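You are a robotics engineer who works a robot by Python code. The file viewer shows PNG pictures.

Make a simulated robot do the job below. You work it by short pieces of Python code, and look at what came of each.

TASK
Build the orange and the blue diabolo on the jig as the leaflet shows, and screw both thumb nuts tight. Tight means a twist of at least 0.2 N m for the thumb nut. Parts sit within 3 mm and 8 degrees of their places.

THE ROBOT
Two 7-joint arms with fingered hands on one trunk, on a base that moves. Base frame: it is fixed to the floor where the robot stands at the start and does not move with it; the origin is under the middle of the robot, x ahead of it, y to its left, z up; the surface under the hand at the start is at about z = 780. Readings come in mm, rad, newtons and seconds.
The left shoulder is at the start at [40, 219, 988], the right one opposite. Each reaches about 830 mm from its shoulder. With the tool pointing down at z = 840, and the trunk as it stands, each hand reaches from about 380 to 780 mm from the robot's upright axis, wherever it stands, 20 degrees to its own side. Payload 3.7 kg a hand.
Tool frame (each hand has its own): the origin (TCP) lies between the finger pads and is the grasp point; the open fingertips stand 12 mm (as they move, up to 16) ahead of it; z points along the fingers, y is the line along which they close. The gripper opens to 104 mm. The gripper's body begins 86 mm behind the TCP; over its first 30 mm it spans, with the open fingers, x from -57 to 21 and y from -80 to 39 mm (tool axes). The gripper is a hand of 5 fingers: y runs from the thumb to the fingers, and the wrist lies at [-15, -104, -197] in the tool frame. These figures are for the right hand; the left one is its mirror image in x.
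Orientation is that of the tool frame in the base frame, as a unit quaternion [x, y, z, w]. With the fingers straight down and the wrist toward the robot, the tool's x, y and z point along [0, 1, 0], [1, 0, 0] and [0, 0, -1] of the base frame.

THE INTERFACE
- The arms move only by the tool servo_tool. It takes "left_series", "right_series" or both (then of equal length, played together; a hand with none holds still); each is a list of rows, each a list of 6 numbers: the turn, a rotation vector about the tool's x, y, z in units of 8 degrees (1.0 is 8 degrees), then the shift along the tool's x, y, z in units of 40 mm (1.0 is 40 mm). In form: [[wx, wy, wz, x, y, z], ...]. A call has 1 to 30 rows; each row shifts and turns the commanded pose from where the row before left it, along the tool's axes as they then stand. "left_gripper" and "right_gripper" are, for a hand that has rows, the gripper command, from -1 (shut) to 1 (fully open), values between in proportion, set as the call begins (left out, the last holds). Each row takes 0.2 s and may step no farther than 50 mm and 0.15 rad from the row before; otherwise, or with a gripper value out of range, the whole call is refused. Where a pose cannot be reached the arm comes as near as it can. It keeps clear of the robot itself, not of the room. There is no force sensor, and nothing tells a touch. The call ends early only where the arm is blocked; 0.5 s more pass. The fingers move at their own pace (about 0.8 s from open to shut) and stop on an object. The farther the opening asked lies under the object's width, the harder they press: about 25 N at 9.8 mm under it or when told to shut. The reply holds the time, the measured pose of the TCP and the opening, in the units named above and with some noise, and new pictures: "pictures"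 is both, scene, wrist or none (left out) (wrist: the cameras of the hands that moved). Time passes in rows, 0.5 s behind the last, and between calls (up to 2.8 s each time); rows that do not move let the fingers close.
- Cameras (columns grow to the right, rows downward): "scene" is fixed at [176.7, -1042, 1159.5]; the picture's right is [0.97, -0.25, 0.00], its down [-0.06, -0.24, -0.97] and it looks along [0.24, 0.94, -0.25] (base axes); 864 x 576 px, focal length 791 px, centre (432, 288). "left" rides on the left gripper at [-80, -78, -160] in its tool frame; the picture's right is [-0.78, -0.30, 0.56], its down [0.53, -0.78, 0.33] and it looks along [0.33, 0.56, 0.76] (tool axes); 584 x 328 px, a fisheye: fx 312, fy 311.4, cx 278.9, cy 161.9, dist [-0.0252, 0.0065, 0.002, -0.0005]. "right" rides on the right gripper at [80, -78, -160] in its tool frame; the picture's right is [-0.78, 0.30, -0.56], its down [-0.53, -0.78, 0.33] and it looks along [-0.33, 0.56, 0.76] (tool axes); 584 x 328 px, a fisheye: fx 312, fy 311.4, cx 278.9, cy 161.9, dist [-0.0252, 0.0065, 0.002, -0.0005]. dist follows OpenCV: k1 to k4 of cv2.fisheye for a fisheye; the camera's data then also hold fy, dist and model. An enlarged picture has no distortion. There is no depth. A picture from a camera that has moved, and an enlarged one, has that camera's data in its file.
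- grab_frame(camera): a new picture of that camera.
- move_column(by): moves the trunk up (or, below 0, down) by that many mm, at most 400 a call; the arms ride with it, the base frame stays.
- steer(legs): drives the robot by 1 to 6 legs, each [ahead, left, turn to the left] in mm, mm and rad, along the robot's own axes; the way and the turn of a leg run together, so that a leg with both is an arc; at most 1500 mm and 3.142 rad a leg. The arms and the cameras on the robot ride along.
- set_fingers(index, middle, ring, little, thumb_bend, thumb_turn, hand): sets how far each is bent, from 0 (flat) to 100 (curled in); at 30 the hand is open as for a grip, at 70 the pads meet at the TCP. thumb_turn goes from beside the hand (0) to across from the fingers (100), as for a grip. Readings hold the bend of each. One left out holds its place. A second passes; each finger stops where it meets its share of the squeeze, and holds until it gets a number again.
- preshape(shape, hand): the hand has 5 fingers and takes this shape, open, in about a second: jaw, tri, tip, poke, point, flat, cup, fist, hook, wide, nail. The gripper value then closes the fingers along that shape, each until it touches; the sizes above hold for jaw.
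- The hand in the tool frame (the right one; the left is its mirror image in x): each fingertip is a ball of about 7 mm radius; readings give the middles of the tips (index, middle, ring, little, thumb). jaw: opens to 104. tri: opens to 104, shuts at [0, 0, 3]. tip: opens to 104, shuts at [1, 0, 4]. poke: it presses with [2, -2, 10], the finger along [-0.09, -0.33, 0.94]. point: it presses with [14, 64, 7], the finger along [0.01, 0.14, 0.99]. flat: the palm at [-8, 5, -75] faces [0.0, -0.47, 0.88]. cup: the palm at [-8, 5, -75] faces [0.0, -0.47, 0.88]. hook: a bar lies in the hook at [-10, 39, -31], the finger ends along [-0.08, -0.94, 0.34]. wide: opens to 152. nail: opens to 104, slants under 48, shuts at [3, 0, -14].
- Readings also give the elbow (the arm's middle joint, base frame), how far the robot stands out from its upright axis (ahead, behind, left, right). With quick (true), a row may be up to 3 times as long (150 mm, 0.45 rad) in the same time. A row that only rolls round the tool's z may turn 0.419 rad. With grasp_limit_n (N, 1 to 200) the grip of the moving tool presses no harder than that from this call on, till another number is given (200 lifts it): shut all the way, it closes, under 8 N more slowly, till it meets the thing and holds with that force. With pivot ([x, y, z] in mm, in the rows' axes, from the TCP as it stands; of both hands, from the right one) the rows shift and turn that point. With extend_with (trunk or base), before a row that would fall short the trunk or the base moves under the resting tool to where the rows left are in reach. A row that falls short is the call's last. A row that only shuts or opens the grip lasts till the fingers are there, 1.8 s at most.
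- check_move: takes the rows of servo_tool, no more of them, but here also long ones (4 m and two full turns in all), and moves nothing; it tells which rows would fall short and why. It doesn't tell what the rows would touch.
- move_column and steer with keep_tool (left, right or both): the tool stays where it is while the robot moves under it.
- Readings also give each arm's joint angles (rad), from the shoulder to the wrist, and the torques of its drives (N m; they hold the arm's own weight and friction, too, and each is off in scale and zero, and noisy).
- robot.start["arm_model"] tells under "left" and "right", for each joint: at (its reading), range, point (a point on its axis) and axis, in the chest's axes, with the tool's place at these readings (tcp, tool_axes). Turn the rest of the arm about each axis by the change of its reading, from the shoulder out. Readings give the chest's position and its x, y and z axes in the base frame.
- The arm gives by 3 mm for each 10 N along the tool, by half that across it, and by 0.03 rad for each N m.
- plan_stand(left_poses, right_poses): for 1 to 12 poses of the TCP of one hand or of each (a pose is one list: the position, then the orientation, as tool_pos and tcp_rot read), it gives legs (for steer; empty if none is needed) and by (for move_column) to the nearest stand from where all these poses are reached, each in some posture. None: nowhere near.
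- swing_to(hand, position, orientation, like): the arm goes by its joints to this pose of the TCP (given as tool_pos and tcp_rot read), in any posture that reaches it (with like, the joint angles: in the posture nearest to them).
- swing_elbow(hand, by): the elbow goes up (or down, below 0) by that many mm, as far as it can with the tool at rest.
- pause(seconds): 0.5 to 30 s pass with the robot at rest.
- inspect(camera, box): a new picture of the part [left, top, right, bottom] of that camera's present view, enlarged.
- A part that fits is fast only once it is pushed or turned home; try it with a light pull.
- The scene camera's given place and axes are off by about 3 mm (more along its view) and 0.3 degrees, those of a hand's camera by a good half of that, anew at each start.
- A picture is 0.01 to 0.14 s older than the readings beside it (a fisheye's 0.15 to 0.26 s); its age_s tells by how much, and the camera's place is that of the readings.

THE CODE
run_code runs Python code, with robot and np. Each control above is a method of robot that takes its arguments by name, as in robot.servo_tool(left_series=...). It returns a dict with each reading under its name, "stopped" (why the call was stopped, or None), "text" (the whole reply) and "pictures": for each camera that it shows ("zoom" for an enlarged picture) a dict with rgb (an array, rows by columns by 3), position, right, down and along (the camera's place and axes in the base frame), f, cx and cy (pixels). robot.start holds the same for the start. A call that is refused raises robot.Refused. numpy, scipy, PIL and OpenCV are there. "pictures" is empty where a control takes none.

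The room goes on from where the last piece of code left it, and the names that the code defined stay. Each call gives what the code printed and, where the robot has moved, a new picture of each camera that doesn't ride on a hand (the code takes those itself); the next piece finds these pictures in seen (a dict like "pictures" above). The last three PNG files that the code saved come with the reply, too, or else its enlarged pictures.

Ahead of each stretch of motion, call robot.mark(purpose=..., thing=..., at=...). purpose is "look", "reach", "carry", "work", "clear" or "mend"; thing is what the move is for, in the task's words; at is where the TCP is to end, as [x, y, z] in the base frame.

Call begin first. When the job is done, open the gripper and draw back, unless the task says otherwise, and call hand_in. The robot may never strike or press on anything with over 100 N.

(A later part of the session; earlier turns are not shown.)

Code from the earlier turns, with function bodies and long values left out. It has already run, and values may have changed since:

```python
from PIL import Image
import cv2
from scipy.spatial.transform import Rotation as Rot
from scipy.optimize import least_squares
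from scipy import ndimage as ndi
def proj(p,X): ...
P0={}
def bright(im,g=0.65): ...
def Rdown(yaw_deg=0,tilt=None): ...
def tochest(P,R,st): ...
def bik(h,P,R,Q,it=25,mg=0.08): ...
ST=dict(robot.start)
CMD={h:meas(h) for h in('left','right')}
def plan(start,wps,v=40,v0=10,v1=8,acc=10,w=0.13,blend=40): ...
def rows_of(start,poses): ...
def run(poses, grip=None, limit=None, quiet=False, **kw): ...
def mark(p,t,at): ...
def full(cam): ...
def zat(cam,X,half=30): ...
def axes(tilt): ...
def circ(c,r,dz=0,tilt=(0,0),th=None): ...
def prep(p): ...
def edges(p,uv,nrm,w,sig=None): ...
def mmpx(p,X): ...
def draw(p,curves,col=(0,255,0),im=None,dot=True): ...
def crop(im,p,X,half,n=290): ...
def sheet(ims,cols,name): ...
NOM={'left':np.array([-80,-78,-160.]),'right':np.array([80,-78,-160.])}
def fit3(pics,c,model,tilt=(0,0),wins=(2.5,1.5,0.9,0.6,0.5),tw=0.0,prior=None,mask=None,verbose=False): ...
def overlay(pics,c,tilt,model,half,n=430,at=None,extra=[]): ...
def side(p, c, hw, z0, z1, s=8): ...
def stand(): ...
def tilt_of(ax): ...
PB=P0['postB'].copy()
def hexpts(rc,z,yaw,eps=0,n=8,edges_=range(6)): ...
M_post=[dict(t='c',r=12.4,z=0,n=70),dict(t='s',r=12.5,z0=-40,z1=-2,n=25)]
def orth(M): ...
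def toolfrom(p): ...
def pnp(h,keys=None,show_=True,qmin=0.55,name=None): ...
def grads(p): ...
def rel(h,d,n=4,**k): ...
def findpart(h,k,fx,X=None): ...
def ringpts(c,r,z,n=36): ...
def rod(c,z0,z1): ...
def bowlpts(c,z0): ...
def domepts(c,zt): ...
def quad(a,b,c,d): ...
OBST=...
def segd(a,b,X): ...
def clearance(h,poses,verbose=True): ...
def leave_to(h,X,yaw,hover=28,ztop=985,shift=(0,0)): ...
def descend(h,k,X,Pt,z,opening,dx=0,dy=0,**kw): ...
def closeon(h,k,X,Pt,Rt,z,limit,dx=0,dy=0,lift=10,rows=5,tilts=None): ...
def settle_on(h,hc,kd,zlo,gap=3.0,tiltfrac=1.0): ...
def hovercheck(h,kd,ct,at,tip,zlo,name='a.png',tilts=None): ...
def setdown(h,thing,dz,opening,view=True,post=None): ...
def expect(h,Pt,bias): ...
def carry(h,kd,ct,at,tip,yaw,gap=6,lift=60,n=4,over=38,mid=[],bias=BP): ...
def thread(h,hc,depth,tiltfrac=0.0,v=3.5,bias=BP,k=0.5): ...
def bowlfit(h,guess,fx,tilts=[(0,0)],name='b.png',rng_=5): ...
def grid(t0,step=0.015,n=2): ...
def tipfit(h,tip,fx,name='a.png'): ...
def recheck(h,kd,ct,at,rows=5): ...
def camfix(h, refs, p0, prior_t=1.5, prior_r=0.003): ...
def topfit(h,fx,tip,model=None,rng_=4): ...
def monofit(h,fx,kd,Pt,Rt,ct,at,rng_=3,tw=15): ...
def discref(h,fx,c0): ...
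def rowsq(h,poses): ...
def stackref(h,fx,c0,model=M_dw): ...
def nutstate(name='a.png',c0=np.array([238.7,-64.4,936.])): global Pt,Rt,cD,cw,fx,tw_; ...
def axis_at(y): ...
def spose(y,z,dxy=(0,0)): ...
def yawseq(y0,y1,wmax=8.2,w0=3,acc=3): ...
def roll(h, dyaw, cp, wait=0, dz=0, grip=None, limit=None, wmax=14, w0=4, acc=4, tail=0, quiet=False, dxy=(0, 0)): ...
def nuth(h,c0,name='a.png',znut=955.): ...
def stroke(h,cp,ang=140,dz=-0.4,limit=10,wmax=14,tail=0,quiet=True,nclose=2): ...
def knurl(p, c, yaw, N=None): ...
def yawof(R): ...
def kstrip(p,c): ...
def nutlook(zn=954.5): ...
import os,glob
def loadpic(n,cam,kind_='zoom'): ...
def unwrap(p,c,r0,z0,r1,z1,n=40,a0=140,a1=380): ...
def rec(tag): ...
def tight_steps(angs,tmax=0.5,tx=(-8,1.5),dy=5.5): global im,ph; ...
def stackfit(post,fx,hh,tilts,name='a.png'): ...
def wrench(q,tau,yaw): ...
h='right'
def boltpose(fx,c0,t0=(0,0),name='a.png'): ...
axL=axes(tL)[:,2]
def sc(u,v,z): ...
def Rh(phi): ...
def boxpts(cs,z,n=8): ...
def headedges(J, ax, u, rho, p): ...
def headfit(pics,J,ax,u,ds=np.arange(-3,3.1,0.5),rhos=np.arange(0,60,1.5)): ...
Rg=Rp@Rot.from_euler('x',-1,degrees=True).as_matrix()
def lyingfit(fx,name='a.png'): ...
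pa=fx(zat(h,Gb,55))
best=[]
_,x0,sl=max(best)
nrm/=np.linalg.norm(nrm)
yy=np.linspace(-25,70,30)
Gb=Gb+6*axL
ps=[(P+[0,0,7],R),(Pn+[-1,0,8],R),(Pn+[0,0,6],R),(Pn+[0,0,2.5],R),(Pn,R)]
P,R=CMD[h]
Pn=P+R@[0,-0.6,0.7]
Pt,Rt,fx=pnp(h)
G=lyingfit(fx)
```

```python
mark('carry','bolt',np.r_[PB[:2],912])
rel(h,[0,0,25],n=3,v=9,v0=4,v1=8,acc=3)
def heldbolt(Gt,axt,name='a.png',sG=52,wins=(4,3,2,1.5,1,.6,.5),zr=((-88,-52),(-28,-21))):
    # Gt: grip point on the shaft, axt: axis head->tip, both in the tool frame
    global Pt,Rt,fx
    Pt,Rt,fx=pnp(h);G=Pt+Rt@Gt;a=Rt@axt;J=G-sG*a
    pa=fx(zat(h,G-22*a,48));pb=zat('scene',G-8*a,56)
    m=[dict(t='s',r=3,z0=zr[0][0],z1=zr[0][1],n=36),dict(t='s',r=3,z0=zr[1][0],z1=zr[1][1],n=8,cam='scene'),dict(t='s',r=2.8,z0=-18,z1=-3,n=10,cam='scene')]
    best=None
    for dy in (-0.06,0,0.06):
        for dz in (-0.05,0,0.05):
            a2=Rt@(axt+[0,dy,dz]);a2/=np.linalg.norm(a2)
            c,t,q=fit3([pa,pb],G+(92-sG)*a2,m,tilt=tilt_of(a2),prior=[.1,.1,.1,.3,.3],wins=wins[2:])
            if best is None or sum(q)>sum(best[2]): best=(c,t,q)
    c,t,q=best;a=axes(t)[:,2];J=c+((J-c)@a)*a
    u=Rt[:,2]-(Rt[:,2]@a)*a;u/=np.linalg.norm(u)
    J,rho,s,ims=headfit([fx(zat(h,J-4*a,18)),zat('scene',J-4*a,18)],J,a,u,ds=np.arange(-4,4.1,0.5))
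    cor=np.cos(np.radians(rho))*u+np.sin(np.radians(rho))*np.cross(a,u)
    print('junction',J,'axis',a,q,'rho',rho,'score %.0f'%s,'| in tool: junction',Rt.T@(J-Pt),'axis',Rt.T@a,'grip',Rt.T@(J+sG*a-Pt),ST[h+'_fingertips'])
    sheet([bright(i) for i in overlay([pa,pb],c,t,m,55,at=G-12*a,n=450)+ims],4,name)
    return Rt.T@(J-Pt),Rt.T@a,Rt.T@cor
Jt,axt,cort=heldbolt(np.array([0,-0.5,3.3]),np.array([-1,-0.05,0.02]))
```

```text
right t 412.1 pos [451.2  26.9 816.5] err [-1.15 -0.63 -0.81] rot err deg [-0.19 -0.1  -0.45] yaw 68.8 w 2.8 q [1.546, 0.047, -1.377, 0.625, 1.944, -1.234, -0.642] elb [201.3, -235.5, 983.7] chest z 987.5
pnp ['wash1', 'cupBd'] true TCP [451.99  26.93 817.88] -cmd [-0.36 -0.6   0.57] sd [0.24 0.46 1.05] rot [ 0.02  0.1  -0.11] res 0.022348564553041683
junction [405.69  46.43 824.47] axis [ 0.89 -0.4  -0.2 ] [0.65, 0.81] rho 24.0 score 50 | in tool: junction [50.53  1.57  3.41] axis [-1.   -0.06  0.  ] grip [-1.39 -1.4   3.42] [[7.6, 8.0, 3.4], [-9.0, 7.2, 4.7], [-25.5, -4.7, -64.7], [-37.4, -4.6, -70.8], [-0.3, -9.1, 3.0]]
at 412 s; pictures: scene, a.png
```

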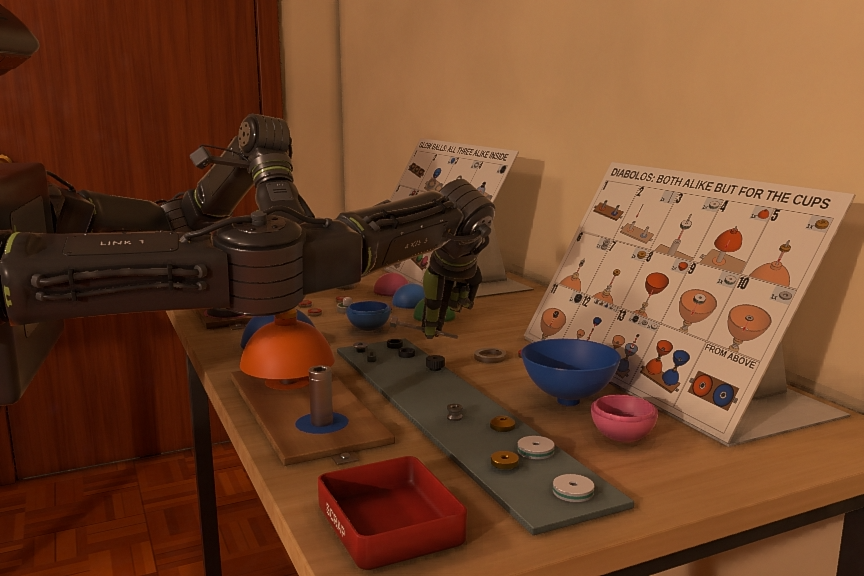

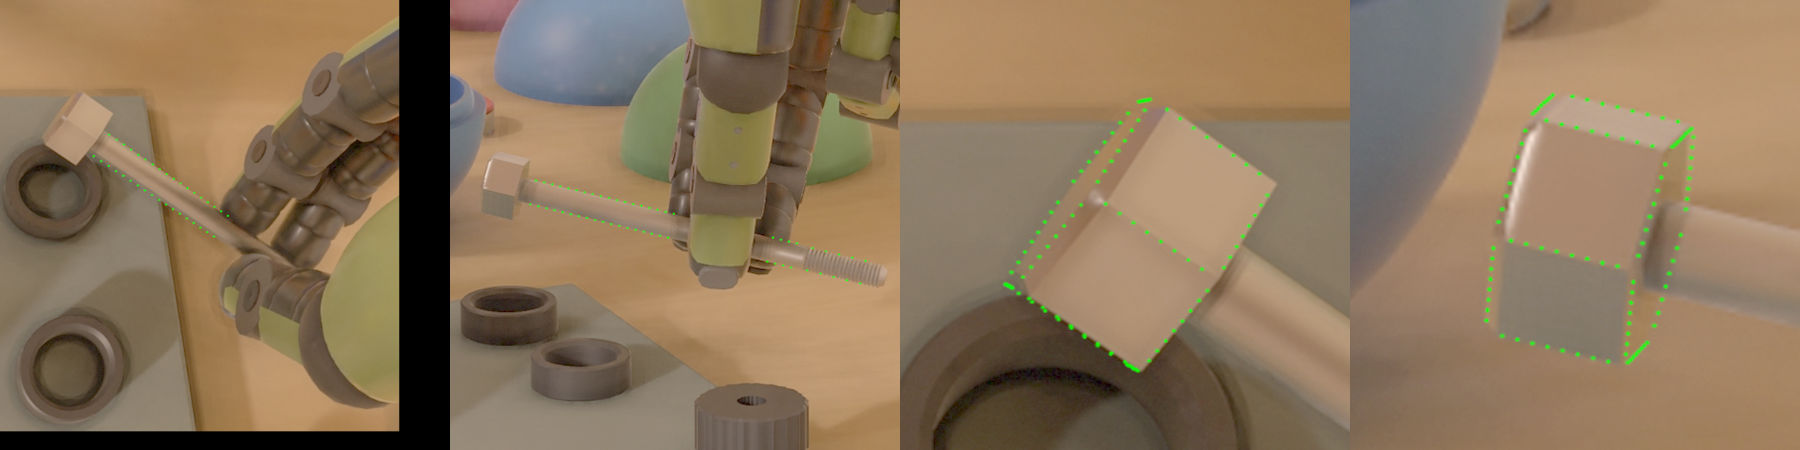

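```python
def boltR(axt,cort,azc=10.2,near=44):
    # tool orientation that stands the bolt upright with a corner at azimuth azc (mod 60), pointing about 'near'
    R0=Rh(near);R1=axes(tilt_of(R0@axt)).T@R0;w=R1@cort;d=(azc-np.degrees(np.arctan2(w[1],w[0]))+30)%60-30
    return Rot.from_euler('z',d,degrees=True).as_matrix()@R1,near+d
Rf,phi=boltR(axt,cort,azc=8.0);print(phi)
Pf=np.r_[PB[:2],873.]-Rf@Jt-np.array([0.5,0.5,1.0]);P,R=CMD[h]
def part(s): return Rot.from_rotvec(Rot.from_matrix(Rf@R.T).as_rotvec()*s).as_matrix()@R
def jointpath(ps,every=2):
    st=stand();q=np.array(ST[h+'_joint angles'])[None]
    for i,(Pp,Rr) in enumerate(ps):
        p,r=tochest(Pp,Rr,st);q,e,pts=bik(h,p[None],r[None],q,it=20,mg=0.02)
        if i%every==0 or i==len(ps)-1: print(i,Pp.round(),q[0],'e %.3f'%e[0],'elbow',(pts[0,3]+[st[0],st[1],987]).round(),'cam',(Pp+Rr@NOM[h]).round(),'head',(Pp+Rr@(Jt-9*axt)).round())
wps=[(P+[0,-8,50],R,25),(np.array([460,-110,945.]),part(0.2),60),(np.array([440,-215,975.]),part(0.65),60),(np.array([345,-232,975.]),Rf,50),(Pf+[0,0,32],Rf,14),(Pf,Rf)]
ps=plan(CMD[h],wps,v=34,v0=8,v1=3,acc=6,w=0.13);print(len(ps))
r=robot.check_move(right_series=rows_of(CMD[h],ps[1::2]));print(r['text'][:300]);clearance(h,ps);jointpath(ps)
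```

```text
43.99994719553226
27
every row is in reach
right fingertips at the last pose, as now bent (base frame): [[257.0, -200.0, 918.0], [257.0, -200.0, 935.0], [215.0, -256.0, 951.0], [210.0, -259.0, 963.0], [268.0, -213.0, 926.0]]
clearance [(('fore', 'bowlO'), 25), (('cam', 'bin'), 30), (('stalk', 'bin'), 39), (('cam', 'table'), 42)] elbow [ -73. -542.  906.] q [ 0.23  1.3  -0.21  2.03  2.77 -0.92 -2.98]
0 [452.  26. 825.] [ 1.56  0.03 -1.37  0.59  1.95 -1.25 -0.66] e 0.000 elbow [ 205. -229.  988.] cam [380. -33. 996.] head [398.  49. 833.]
2 [452.  19. 857.] [ 1.61  0.04 -1.36  0.58  1.97 -1.31 -0.65] e 0.000 elbow [ 204. -231. 1005.] cam [ 380.  -40. 1029.] head [398.  42. 866.]
4 [455. -23. 893.] [ 1.64  0.21 -1.33  0.79  1.96 -1.29 -0.68] e 0.000 elbow [ 200. -285. 1015.] cam [ 366.  -90. 1053.] head [399.  -3. 895.]
6 [458. -80. 926.] [ 1.66  0.39 -1.28  0.96  1.97 -1.28 -0.81] e 0.000 elbow [ 186. -342. 1019.] cam [ 350. -159. 1068.] head [400. -65. 920.]
8 [ 456. -125.  947.] [ 1.62  0.56 -1.21  1.13  1.98 -1.23 -1.  ] e 0.000 elbow [ 164. -392. 1010.] cam [ 329. -220. 1061.] head [ 400. -115.  929.]
10 [ 451. -155.  958.] [ 1.55  0.7  -1.12  1.28  2.01 -1.15 -1.23] e 0.000 elbow [ 141. -429.  991.] cam [ 313. -268. 1038.] head [ 400. -150.  928.]
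12 [ 444. -183.  966.] [ 1.44  0.82 -1.01  1.38  2.08 -1.1  -1.51] e 0.000 elbow [ 116. -458.  969.] cam [ 305. -313. 1009.] head [ 401. -181.  925.]
14 [ 431. -203.  971.] [ 1.31  0.91 -0.88  1.45  2.19 -1.07 -1.82] e 0.000 elbow [  91. -478.  947.] cam [ 301. -349.  978.] head [ 398. -204.  922.]
16 [ 406. -220.  975.] [ 1.14  0.99 -0.75  1.54  2.34 -1.07 -2.14] e 0.000 elbow [  61. -496.  925.] cam [ 294. -377.  947.] head [ 385. -221.  919.]
18 [ 373. -226.  975.] [ 0.95  1.06 -0.6   1.63  2.48 -1.08 -2.47] e 0.000 elbow [  31. -509.  905.] cam [ 288. -393.  918.] head [ 365. -226.  915.]
20 [ 335. -226.  971.] [ 0.75  1.12 -0.47  1.73  2.61 -1.1  -2.75] e 0.000 elbow [   0. -519.  892.] cam [ 277. -396.  895.] head [ 338. -225.  911.]
22 [ 279. -213.  959.] [ 0.47  1.29 -0.33  1.97  2.75 -0.96 -2.87] e 0.000 elbow [ -53. -541.  913.] cam [ 221. -383.  883.] head [ 282. -212.  899.]
24 [ 261. -208.  934.] [ 0.28  1.33 -0.25  2.03  2.8  -0.91 -2.98] e 0.000 elbow [ -72. -545.  917.] cam [ 203. -378.  859.] head [ 264. -206.  875.]
26 [ 261. -208.  923.] [ 0.23  1.3  -0.21  2.03  2.76 -0.92 -2.98] e 0.000 elbow [ -74. -542.  906.] cam [ 203. -378.  847.] head [ 264. -206.  863.]
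at 412 s; pictures: scene
```

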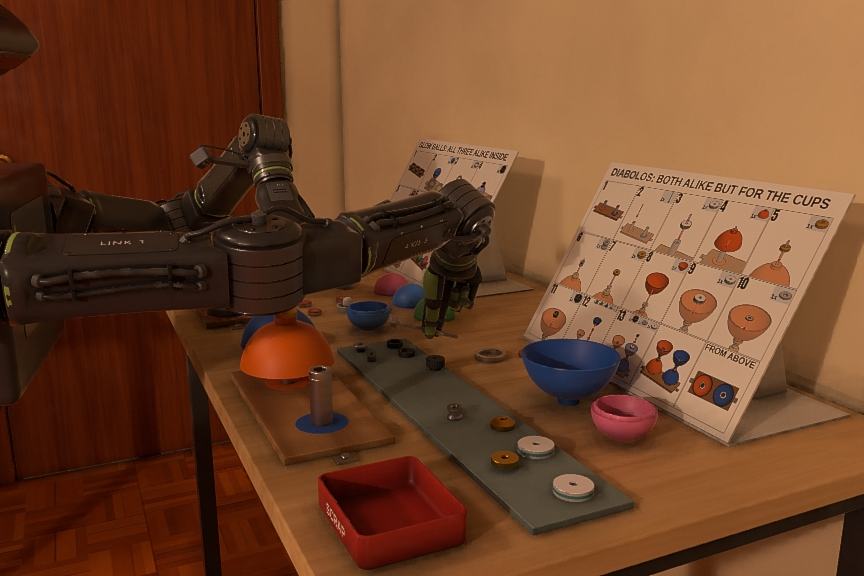

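```python
run({h:ps+[ps[-1]]*3})
print(ST[h+'_fingertips'],ST[h+'_width'])
c=np.r_[PB[:2],890.]
sheet([side(zat('scene',c,70),c,60,825,975,4),bright(zat(h,c-[0,0,15],50)['rgb']),bright(full(h)['rgb'])],3,'a.png')
```

```text
right t 418.8 pos [ 258.9 -209.3  923. ] err [-1.89 -1.45  0.46] rot err deg [ 0.14 -0.03 -0.3 ] yaw 133.7 w 2.7 q [0.18, 0.944, 0.094, 2.042, 2.353, -1.124, -2.599] elb [-58.5, -498.1, 810.5] chest z 986.3
[[8.1, 7.7, 3.4], [-9.0, 7.2, 4.7], [-25.5, -4.7, -64.7], [-37.4, -4.6, -70.8], [-1.5, -9.1, 2.2]] 2.7
at 419 s; pictures: scene, a.png
```

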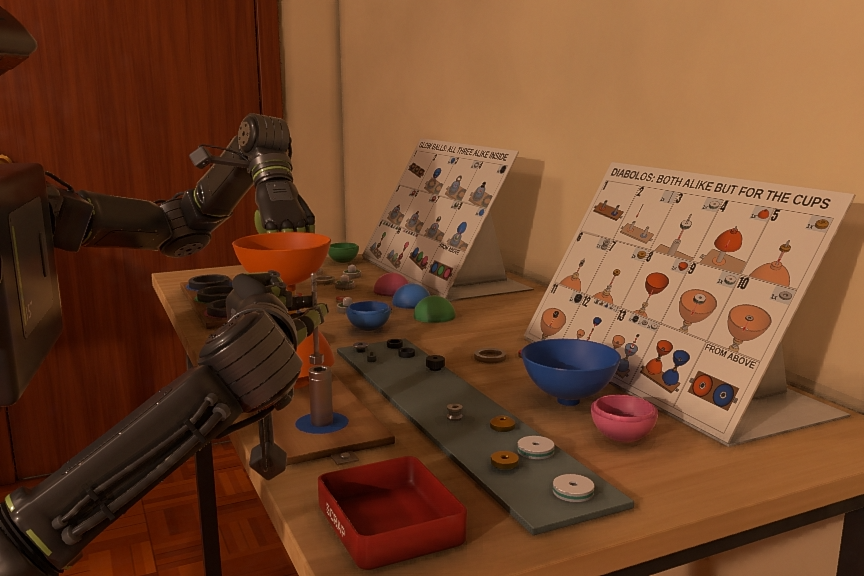

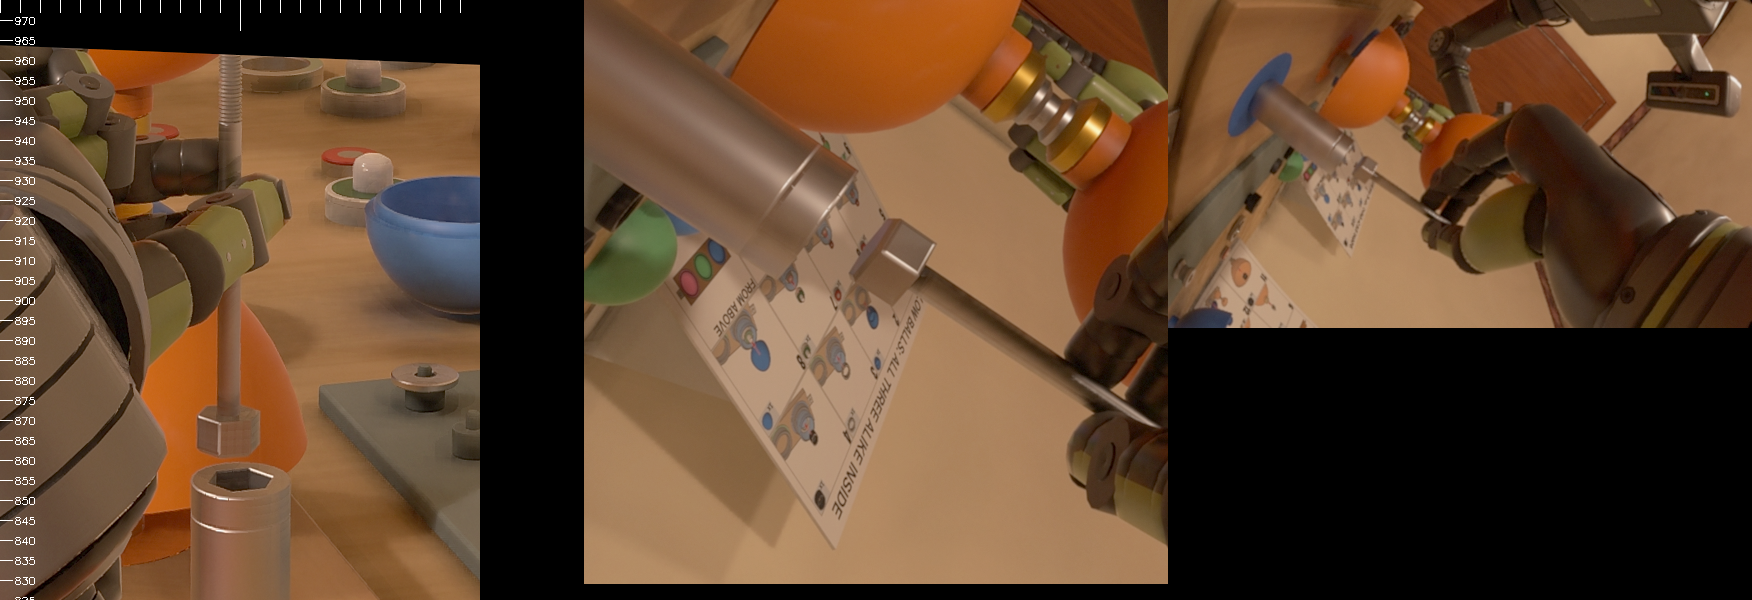

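```python
print(M_post)
M_postS=[dict(t='s',r=12.4,z0=-58,z1=-2,n=40),dict(t='c',r=12.4,z=-0.3,arc='near',n=30)]
M_orS=[dict(t='s',r=14,z0=-96,z1=-90,n=8),dict(t='s',r=14,z0=-68,z1=-62,n=8),dict(t='c',r=14,z=-96,arc='near',n=20),dict(t='c',r=14,z=-62,arc='near',n=20),dict(t='c',r=60,z=-158,n=50,arc=(-1.3,0.3))]
def sidefix():
    global Pt,Rt,fx
    p0=full(h);p1=zat(h,PB-[0,0,25],45);p2=zat(h,np.array([238.5,-64.5,880.]),60)
    Pt,Rt,fx=camfix(h,[(p1,PB,(0,0),M_postS),(p2,np.array([238.6,-64.3,975.3]),(0,0),M_orS)],p0,prior_t=1.5,prior_r=0.004)
    return overlay([fx(p1)],PB,(0,0),M_postS,45,at=PB-[0,0,25],n=450)+overlay([fx(p2)],np.array([238.6,-64.3,975.3]),(0,0),M_orS,60,at=np.array([238.5,-64.5,880.]),n=450)
ims0=sidefix()
def uprightbolt(name='a.png',dz=np.arange(-2,2.1,0.25),zlo=-88):
    J0=Pt+Rt@Jt;a0=Rt@axt;pa=fx(zat(h,J0+15*a0,36));pb=zat('scene',J0+42*a0,56)
    m=[dict(t='s',r=3,z0=zlo,z1=-56,n=36),dict(t='s',r=2.8,z0=-18,z1=-3,n=12,cam='scene')]
    c,t,q=fit3([pa,pb],J0+92*a0,m,tilt=tilt_of(a0),prior=[.15,.15,.3,8,8],wins=(2,1.5,1,.6,.5));a=axes(t)[:,2];J=c+((J0-c)@a)*a
    u=np.array([1.,0,0]);u-=(u@a)*a;u/=np.linalg.norm(u)
    p3=zat('scene',J-8*a,22);J,rho,s,ims=headfit([fx(zat(h,J-6*a,22)),p3],J,a,u,ds=dz,rhos=np.arange(-20,40,1.))
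    print('by tool',J0,np.degrees(tilt_of(a0)),'| fitted junction',J,np.degrees(t),q,'hex',rho,'head bottom - post',J-9*a-PB,'in tool',Rt.T@(J-Pt))
    sheet([bright(i) for i in ims0+overlay([pa,pb],c,t,m,45,at=J+25*a,n=450)+ims+[crop(draw(p3,[PB+hexpts(8.9,0,10.2),circ(PB,12.4)]),p3,PB+[0,0,6],20,450)]],4,name)
    return J,t,rho
J,tb,rho=uprightbolt()
```

```text
[{'t': 'c', 'r': 12.4, 'z': 0, 'n': 70}, {'t': 's', 'r': 12.5, 'z0': -40, 'z1': -2, 'n': 25}]
camfix true TCP [ 258.66 -207.76  923.94] -cmd [-2.12  0.09  1.4 ] rot [0.1  0.1  0.32]
by tool [ 262.07 -206.04  873.41] [ 0.33 -0.04] | fitted junction [ 261.38 -208.55  873.77] [-2.19  0.61] [0.35, 0.55] hex 8.0 head bottom - post [-3.37 -2.98  9.57] in tool [50.24  0.22  1.17]
at 419 s; pictures: a.png
```

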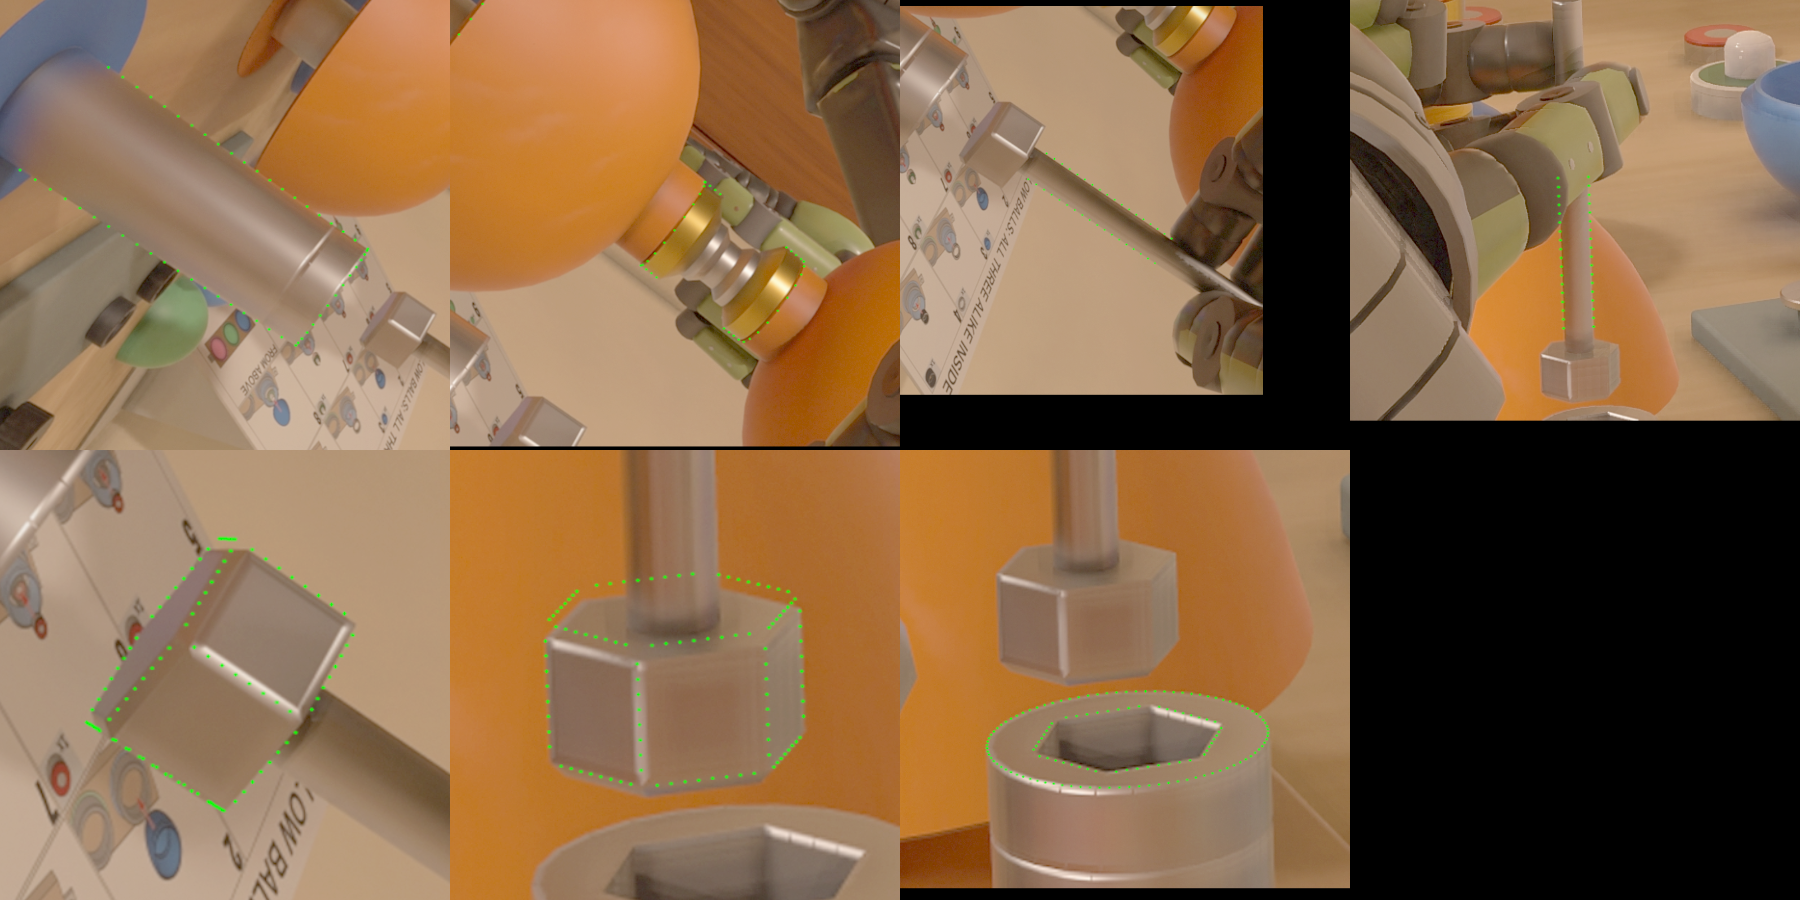

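```python
def headlsq(pics,J,ax,u,rho,free=(0,1,2,3),wins=(1.2,0.8,0.5,0.4),H=9.0,RC=8.08):
    v=np.cross(ax,u)
    def segs(x,p):
        Jx=x[:3];C=p['position'];rc=x[4];Hh=x[5];out=[]
        cs=[rc*(np.cos(np.radians(x[3]+60*k))*u+np.sin(np.radians(x[3]+60*k))*v) for k in range(7)]
        c0=[(np.cos(np.radians(rho+60*k))*u+np.sin(np.radians(rho+60*k))*v) for k in range(7)]
        vis=[((c0[k]+c0[k+1])@(C-J))>0 for k in range(6)];topv=ax@(C-J)>0;botv=ax@(C-J+9*ax)<0
        for k in range(6):
            if vis[k]!=vis[k-1]: out.append((Jx+cs[k],Jx+cs[k]-Hh*ax))
            if vis[k]!=topv: out.append((Jx+cs[k],Jx+cs[k+1]))
            if vis[k]!=botv: out.append((Jx+cs[k]-Hh*ax,Jx+cs[k+1]-Hh*ax))
        return out
    s=np.linspace(0.2,0.8,10)[:,None]
    def pts(x,p,e=0): return np.vstack([a*(1-s-e)+b*(s+e) for a,b in segs(x,p)])
    x=np.r_[J,rho,RC,H];x0=x.copy();pw=np.array([0.02,0.02,0.02,0.05,30,30]);pw[[i for i in free if i>3]]=0.05
    for w in wins:
        D=[]
        for p in pics:
            prep(p);grads(p);uv=proj(p,pts(x,p));tn=proj(p,pts(x,p,0.01))-uv;tn/=np.linalg.norm(tn,axis=1)[:,None];nr=np.c_[tn[:,1],-tn[:,0]];sc_=mmpx(p,J)
            o,st=edges(p,uv,nr,max(2,w*sc_));D.append((p,uv+o[:,None]*nr,nr,np.sqrt(np.clip((st-0.5)/3,0,1)),sc_))
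        f=lambda x:np.concatenate([wt*((proj(p,pts(x,p))-E)*nr).sum(1)/sc_ for p,E,nr,wt,sc_ in D]+[(x-x0)*pw])
        x=least_squares(f,x,loss='cauchy',f_scale=0.12).x
    return x,[bright(crop(draw(p,[pts(x,p)]),p,x[:3]-4*ax,12,450)) for p in pics]
fs=sorted(glob.glob('pics/*_zoom.png'),key=lambda f:int(os.path.basename(f).split('_')[0]))
th=[]
for f in fs[-30:]:
    a=np.array(Image.open(f).convert('RGB'));a=cv2.resize(bright(a),(120,120)).copy();cv2.putText(a,os.path.basename(f).split('_')[0],(2,14),0,0.5,(255,255,255));th.append(a)
sheet(th,15,'b.png')
a=axes(tb)[:,2];u=np.array([1.,0,0]);u-=(u@a)*a;u/=np.linalg.norm(u)
ph_=fx(zat(h,J-5*a,15));psn=zat('scene',J-5*a,15)
x,ims=headlsq([ph_,psn],J,a,u,8.0,free=(4,5));print('both',x)
x1,i1=headlsq([ph_],x[:3],a,u,8.0,RC=x[4],H=x[5]);print('hand only',x1)
sheet(ims+i1,3,'a.png')
```

```text
both [ 261.08 -209.94  873.43    6.9     7.91    8.79]
hand only [ 260.94 -210.2   873.42    6.87    7.91    8.79]
at 419 s; pictures: b.png, a.png
```

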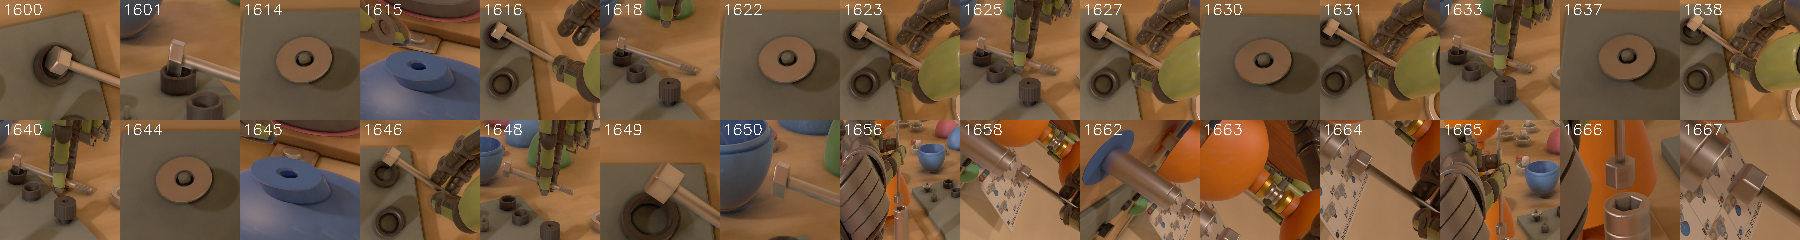

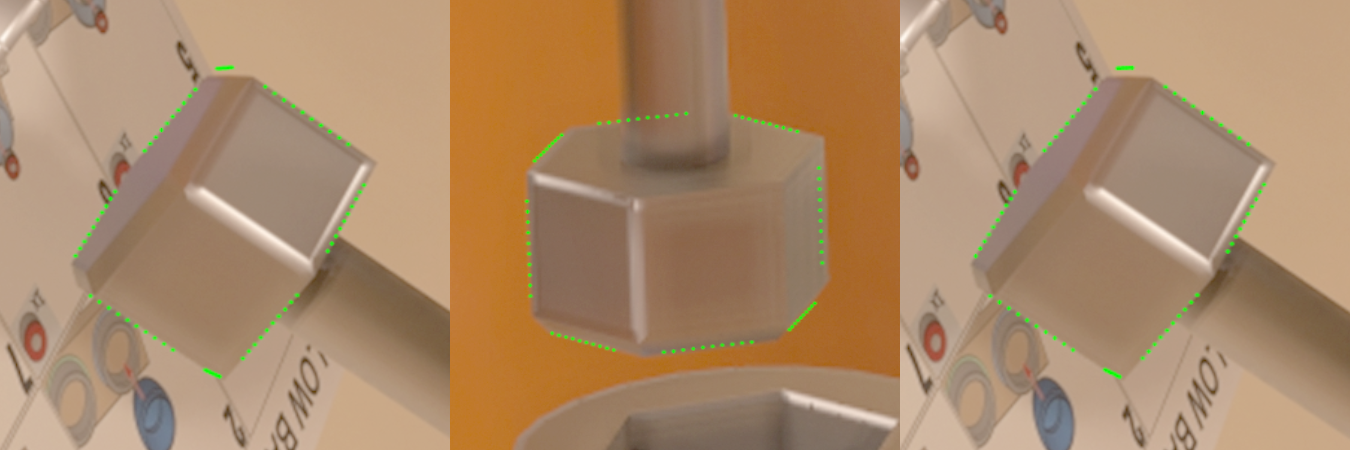

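```python
pe=loadpic(1649,'right');Pe_,Re_=toolfrom(pe)
J0=Pe_+Re_@Jt;a0=Re_@axt;u0=Re_[:,2]-(Re_[:,2]@a0)*a0;u0/=np.linalg.norm(u0)
xe,ie=headlsq([pe],J0,a0,u0,24.0,RC=7.91,H=8.79);print('earlier, hand only, in tool',Re_.T@(xe[:3]-Pe_),xe[3])
pn=zat(h,J-5*a,15);Pn_,Rn_=toolfrom(pn)
for start in (np.array([50.5,1.57,3.41]),np.array([50.3,-0.5,-0.5])):
    J0=Pn_+Rn_@start;xn,in_=headlsq([pn],J0,a,u,7.0,RC=7.91,H=8.79);print('now, hand only, in tool',Rn_.T@(xn[:3]-Pn_),xn[3])
print('two-view in tool',Rt.T@(x[:3]-Pt))
# same virtual view of both
def virt(p,Pc,Rc,n=500,half=14):
    ctr=np.array([55,1.5,3.4]);d=ctr-NOM[h];d/=np.linalg.norm(d);e1=np.cross(d,[0,1,0]);e1/=np.linalg.norm(e1);e2=np.cross(d,e1);g=(np.arange(n)-n/2)*2*half/n
    X=Pc+(ctr+g[None,:,None]*e1+g[:,None,None]*e2)@Rc.T;uv=proj(p,X).astype(np.float32);return bright(cv2.remap(p['rgb'],uv[...,0]-.5,uv[...,1]-.5,cv2.INTER_CUBIC))
v1,v2=virt(pe,Pe_,Re_),virt(pn,Pn_,Rn_)
sheet([v1,v2]+ie+in_,4,'a.png')
```

```text
earlier, hand only, in tool [51.04 -0.11 -0.28] 24.129727515225728
now, hand only, in tool [50.02  1.59  4.89] 7.8684102686697175
now, hand only, in tool [50.64 -0.7  -0.37] 6.601474414720152
two-view in tool [50.6  -0.55 -0.  ]
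at 419 s; pictures: a.png
```

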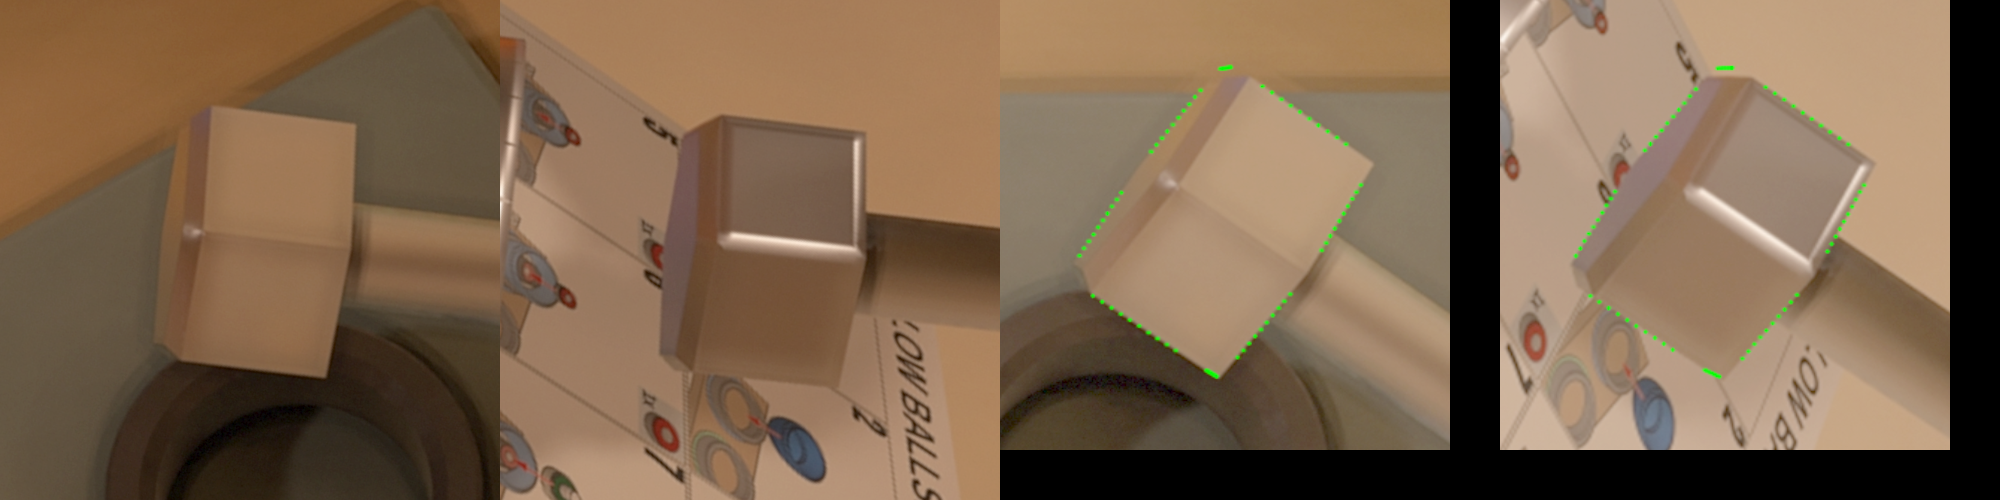

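```python
rel(h,[3.2,3.0,-7.0],n=3,v=4,v0=3,v1=3,acc=1)
M_postS=[dict(t='s',r=12.5,z0=-58,z1=-2,n=40),dict(t='c',r=12.3,z=-0.1,arc='near',n=30)]
def headnow(Jg):
    global J,ims0
    ims0=sidefix();a=Rt@axt;u=np.array([1.,0,0]);u-=(u@a)*a;u/=np.linalg.norm(u)
    ph_=fx(zat(h,Jg-5*a,17));psn=zat('scene',Jg-7*a,19)
    x,ims=headlsq([ph_,psn],Jg,a,u,7.0,wins=(2,1.2,0.8,0.5,0.4),RC=8.0,H=8.85);J=x[:3]
    print('junction',x[:4],'bottom - post',J-8.85*a-PB,'by tool',Pt+Rt@Jt-8.85*a-PB,ST[h+'_fingertips'])
    sheet(ims+[bright(crop(draw(psn,[PB+hexpts(8.9,0,10.2),circ(PB,12.4)]),psn,PB+[0,0,4],16,450))]+[bright(crop(ph_['rgb'],ph_,PB+[0,0,4],16,450))],4,'a.png')
headnow(x[:3]+[3.4,3.2,-7])
```

```text
right t 420.1 pos [ 263.4 -204.9  916.5] err [-0.59 -0.05  0.96] rot err deg [ 0.2  -0.18 -0.3 ] yaw 133.7 w 2.7 q [0.182, 0.93, 0.077, 2.035, 2.34, -1.124, -2.611] elb [-59.7, -493.9, 806.7] chest z 986.3
camfix true TCP [ 261.97 -205.1   916.86] -cmd [-2.02 -0.26  1.32] rot [-0.03  0.3   0.25]
junction [ 264.42 -206.8   866.32    7.39] bottom - post [-0.25 -0.84  2.26] by tool [0.62 2.51 2.27] [[8.1, 7.7, 3.4], [-9.0, 7.2, 4.7], [-25.5, -4.7, -64.7], [-37.4, -4.6, -70.8], [-1.5, -9.1, 2.2]]
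at 420 s; pictures: scene, a.png
```

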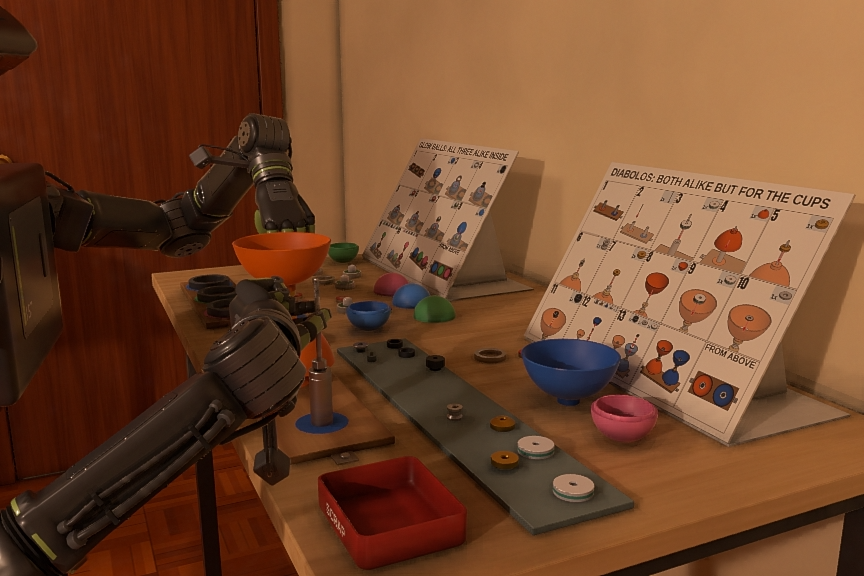

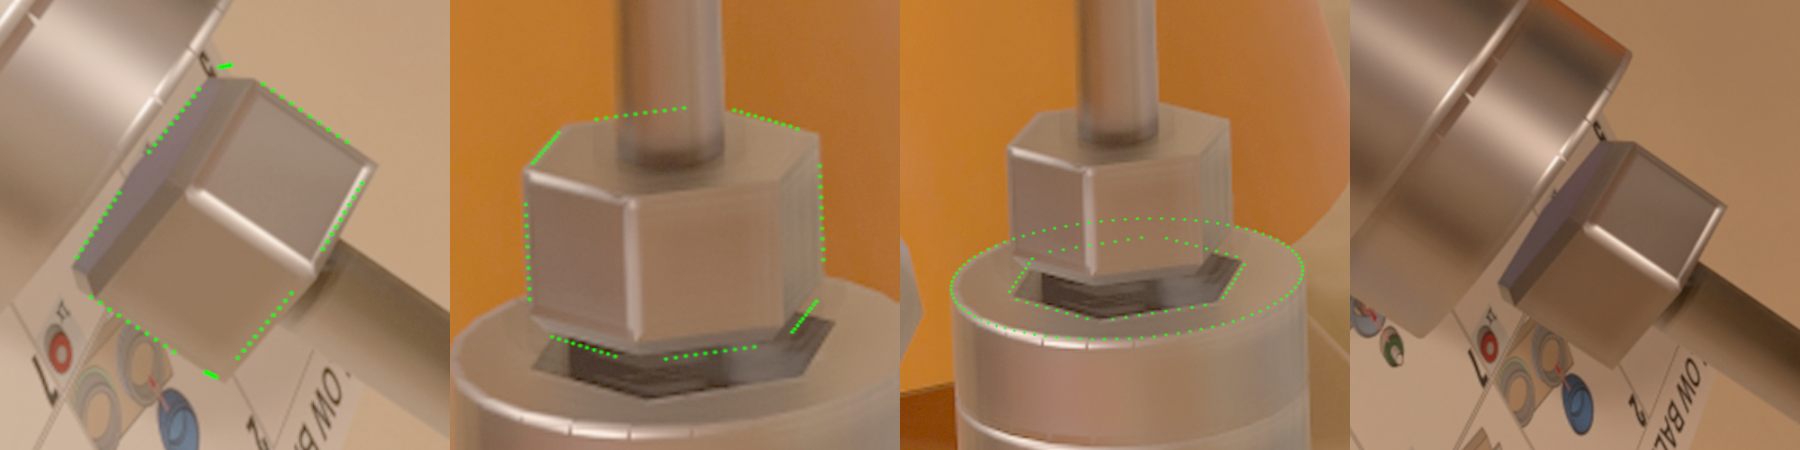

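```python
P,R=CMD[h];Pn=P+[0.2,0.3,0]
ps=[(Pn-[0,0,z],R) for z in (1,2.5,4.2,6,7.8,9.3)]
run({h:ps+[ps[-1]]})
ims0=sidefix();print('junction by tool',Pt+Rt@Jt,ST[h+'_fingertips'])
c=np.r_[PB[:2],865.]
sheet([side(zat('scene',c,28),c,22,843,887,11),bright(fx(zat(h,c,28))['rgb']),side(zat('scene',c+[0,0,35],65),c,45,835,960,4)],3,'a.png')
```

```text
right t 422.0 pos [ 263.6 -205.3  905.7] err [-0.59 -0.75 -0.54] rot err deg [ 0.06 -0.06 -0.38] yaw 133.6 w 2.7 q [0.166, 0.915, 0.073, 2.026, 2.327, -1.131, -2.63] elb [-64.7, -493.5, 800.5] chest z 986.3
camfix true TCP [ 263.13 -204.2   907.36] -cmd [-1.05  0.35  1.13] rot [-0.03  0.34  0.4 ]
junction by tool [ 266.39 -202.69  856.82] [[8.1, 7.7, 3.4], [-9.0, 7.2, 4.7], [-25.5, -4.7, -64.7], [-37.4, -4.6, -70.8], [-1.5, -9.1, 2.2]]
at 422 s; pictures: scene, a.png
```

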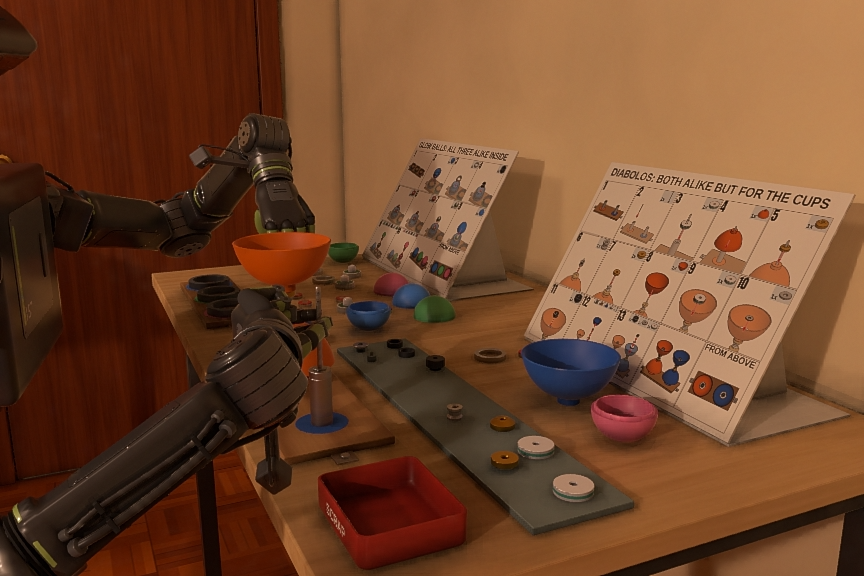

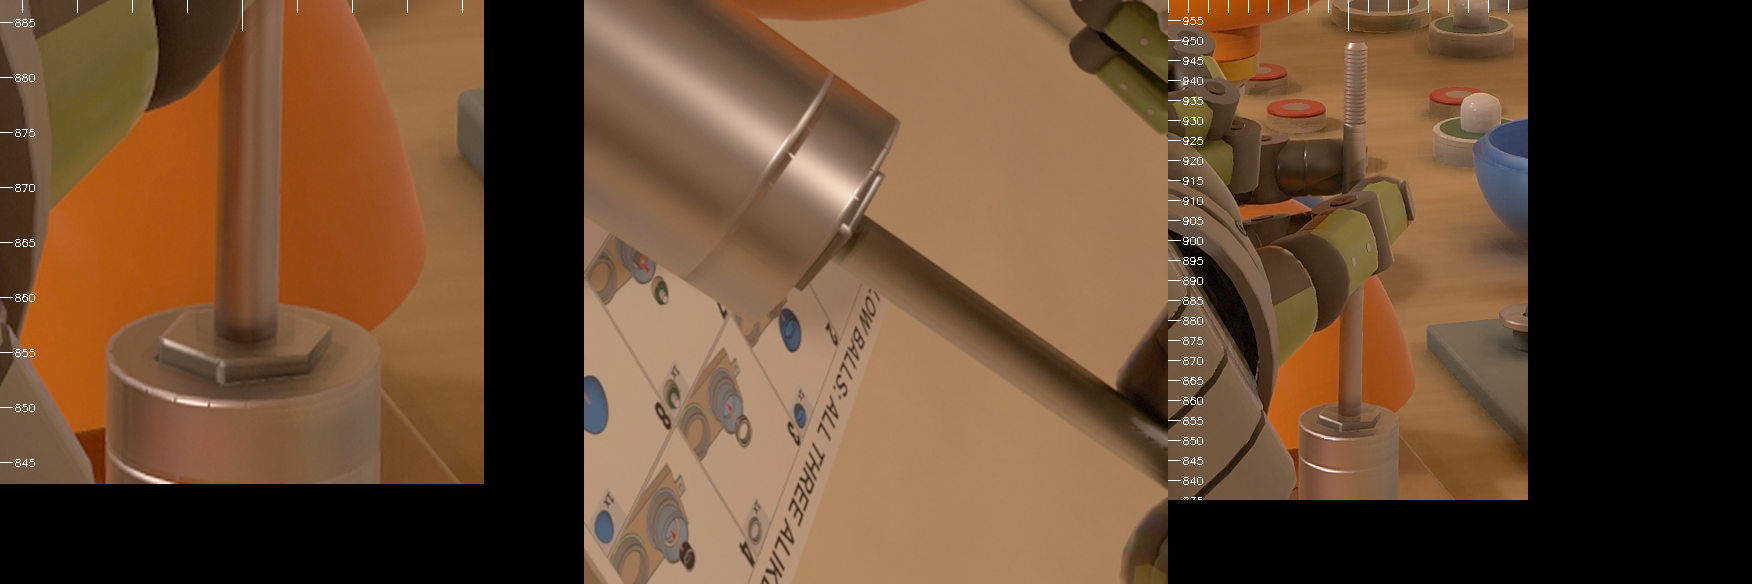

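```python
P,R=CMD[h];OBST['boltB']=rod(PB,856,948)
XD4=np.r_[P0['disc4'][:2],797.7];Rn=Rdown(40)
def part2(s): return Rot.from_rotvec(Rot.from_matrix(Rn@R.T).as_rotvec()*s).as_matrix()@R
P1=P-[0,0,0.6]
wps=[(P1+[0,0,88],R,22),(np.array([350,-250,990.]),part2(0.12),50),(np.array([455,-350,940.]),part2(0.7),60),(XD4+[0,0,75],Rn,25),(XD4+[0,0,28],Rn)]
ps=plan((P1,R),wps,v=40,v0=8,v1=4,acc=8,w=0.14);print(len(ps))
r=robot.check_move(right_series=rows_of(CMD[h],ps[:30]));print(r['text'][:200]);cl=clearance(h,ps[2:]);jointpath(ps,3)
```

```text
24
every row is in reach
right fingertips at the last pose, as now bent (base frame): [[473.0, -413.0, 823.0], [483.0, -427.0, 822.0], [484.0, -447.0, 891.0], [492.0, -456.0, 897.0], [466.0, -431.0, 823.
clearance [(('cam', 'bin'), 52), (('stalk', 'bin'), 61), (('cam', 'table'), 73), (('stalk', 'table'), 82)] elbow [ 122. -451.  959.] q [ 1.4   0.78 -0.94  0.76  1.57 -1.37 -0.8 ]
0 [ 264. -205.  914.] [ 0.19  0.92  0.06  2.02  2.33 -1.13 -2.62] e 0.000 elbow [ -58. -493.  804.] cam [ 206. -375.  838.] head [ 268. -203.  854.]
3 [ 267. -206.  985.] [ 0.41  1.    0.02  2.02  2.38 -1.11 -2.44] e 0.000 elbow [ -27. -507.  838.] cam [ 209. -376.  909.] head [ 270. -205.  925.]
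6 [ 356. -259.  984.] [ 0.69  1.02 -0.21  1.72  2.31 -1.1  -2.23] e 0.000 elbow [   9. -508.  871.] cam [ 250. -412.  926.] head [ 345. -255.  926.]
9 [ 390. -288.  971.] [ 0.85  1.1  -0.4   1.69  2.15 -0.98 -1.78] e 0.000 elbow [  11. -520.  904.] cam [ 236. -407.  954.] head [ 362. -278.  919.]
12 [ 424. -321.  954.] [ 1.09  1.08 -0.61  1.55  1.92 -1.03 -1.32] e 0.000 elbow [  35. -514.  930.] cam [ 248. -398.  990.] head [ 384. -301.  915.]
15 [ 450. -354.  933.] [ 1.3   0.98 -0.77  1.33  1.72 -1.2  -0.96] e 0.000 elbow [  70. -496.  952.] cam [ 282. -389. 1025.] head [ 406. -323.  908.]
18 [ 469. -403.  891.] [ 1.44  0.85 -0.9   0.95  1.6  -1.38 -0.8 ] e 0.000 elbow [ 108. -467.  972.] cam [ 336. -403. 1034.] head [ 429. -360.  882.]
21 [ 475. -422.  842.] [ 1.44  0.77 -0.95  0.75  1.56 -1.39 -0.79] e 0.000 elbow [ 124. -450.  968.] cam [ 364. -411. 1002.] head [ 438. -375.  838.]
23 [ 475. -422.  826.] [ 1.4   0.78 -0.94  0.76  1.57 -1.37 -0.8 ] e 0.000 elbow [ 122. -451.  960.] cam [ 364. -411.  986.] head [ 438. -375.  822.]
at 422 s; pictures: scene
```

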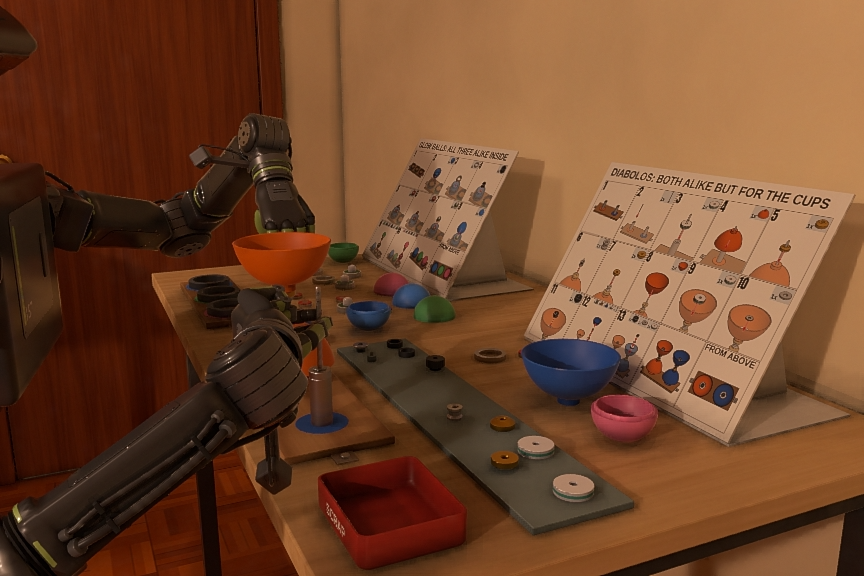

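```python
wps=[(P1+[0,0,97],R,22),(np.array([350,-250,998.]),part2(0.12),50),(np.array([455,-350,940.]),part2(0.7),60),(XD4+[0,0,75],Rn,25),(XD4+[0,0,28],Rn)]
ps=plan((P1,R),wps,v=40,v0=6,v1=4,acc=8,w=0.14)
mark('clear','bolt',P1+[0,0,97])
run({h:[(P1,R)]*3},{h:46},quiet=True)
mark('reach','white disc',XD4+[0,0,2])
run({h:ps+[ps[-1]]*3})
Pt,Rt,fx=pnp(h);X,ims=findpart(h,'disc4',fx);print('in tool',Rt.T@(X-Pt),ST[h+'_fingertips'])
c=np.r_[PB[:2],900.]
sheet(ims+[side(zat('scene',c,65),c,45,835,960,4)],3,'a.png')
```

```text
right t 429.4 pos [ 471.7 -423.7  825.6] err [-3.1  -1.48 -0.1 ] rot err deg [-0.05 -0.1  -0.31] yaw 39.7 w 45.1 q [1.377, 0.791, -0.895, 0.801, 1.536, -1.379, -0.78] elb [119.5, -452.3, 956.3] chest z 987.6
pnp ['disc3', 'disc4', 'coneD2'] true TCP [ 472.39 -423.81  828.44] -cmd [-2.42 -1.59  2.74] sd [0.34 0.22 0.56] rot [ 0.05 -0.1   0.01] res 0.17127122675077544
disc4 two-view [ 475.29 -422.44  797.93] [-0.13 -1.08] [0.79, 0.46, 0.31] hand only [ 475.52 -422.51  797.7 ] [0.72] vs map [ 0.71 -0.29]
in tool [-0.9   3.17 30.75] [[8.0, 30.4, 4.4], [-8.7, 29.9, 3.8], [-24.9, -7.1, -56.0], [-35.7, -7.5, -61.7], [-0.5, -31.5, 3.5]]
at 429 s; pictures: scene, a.png
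```

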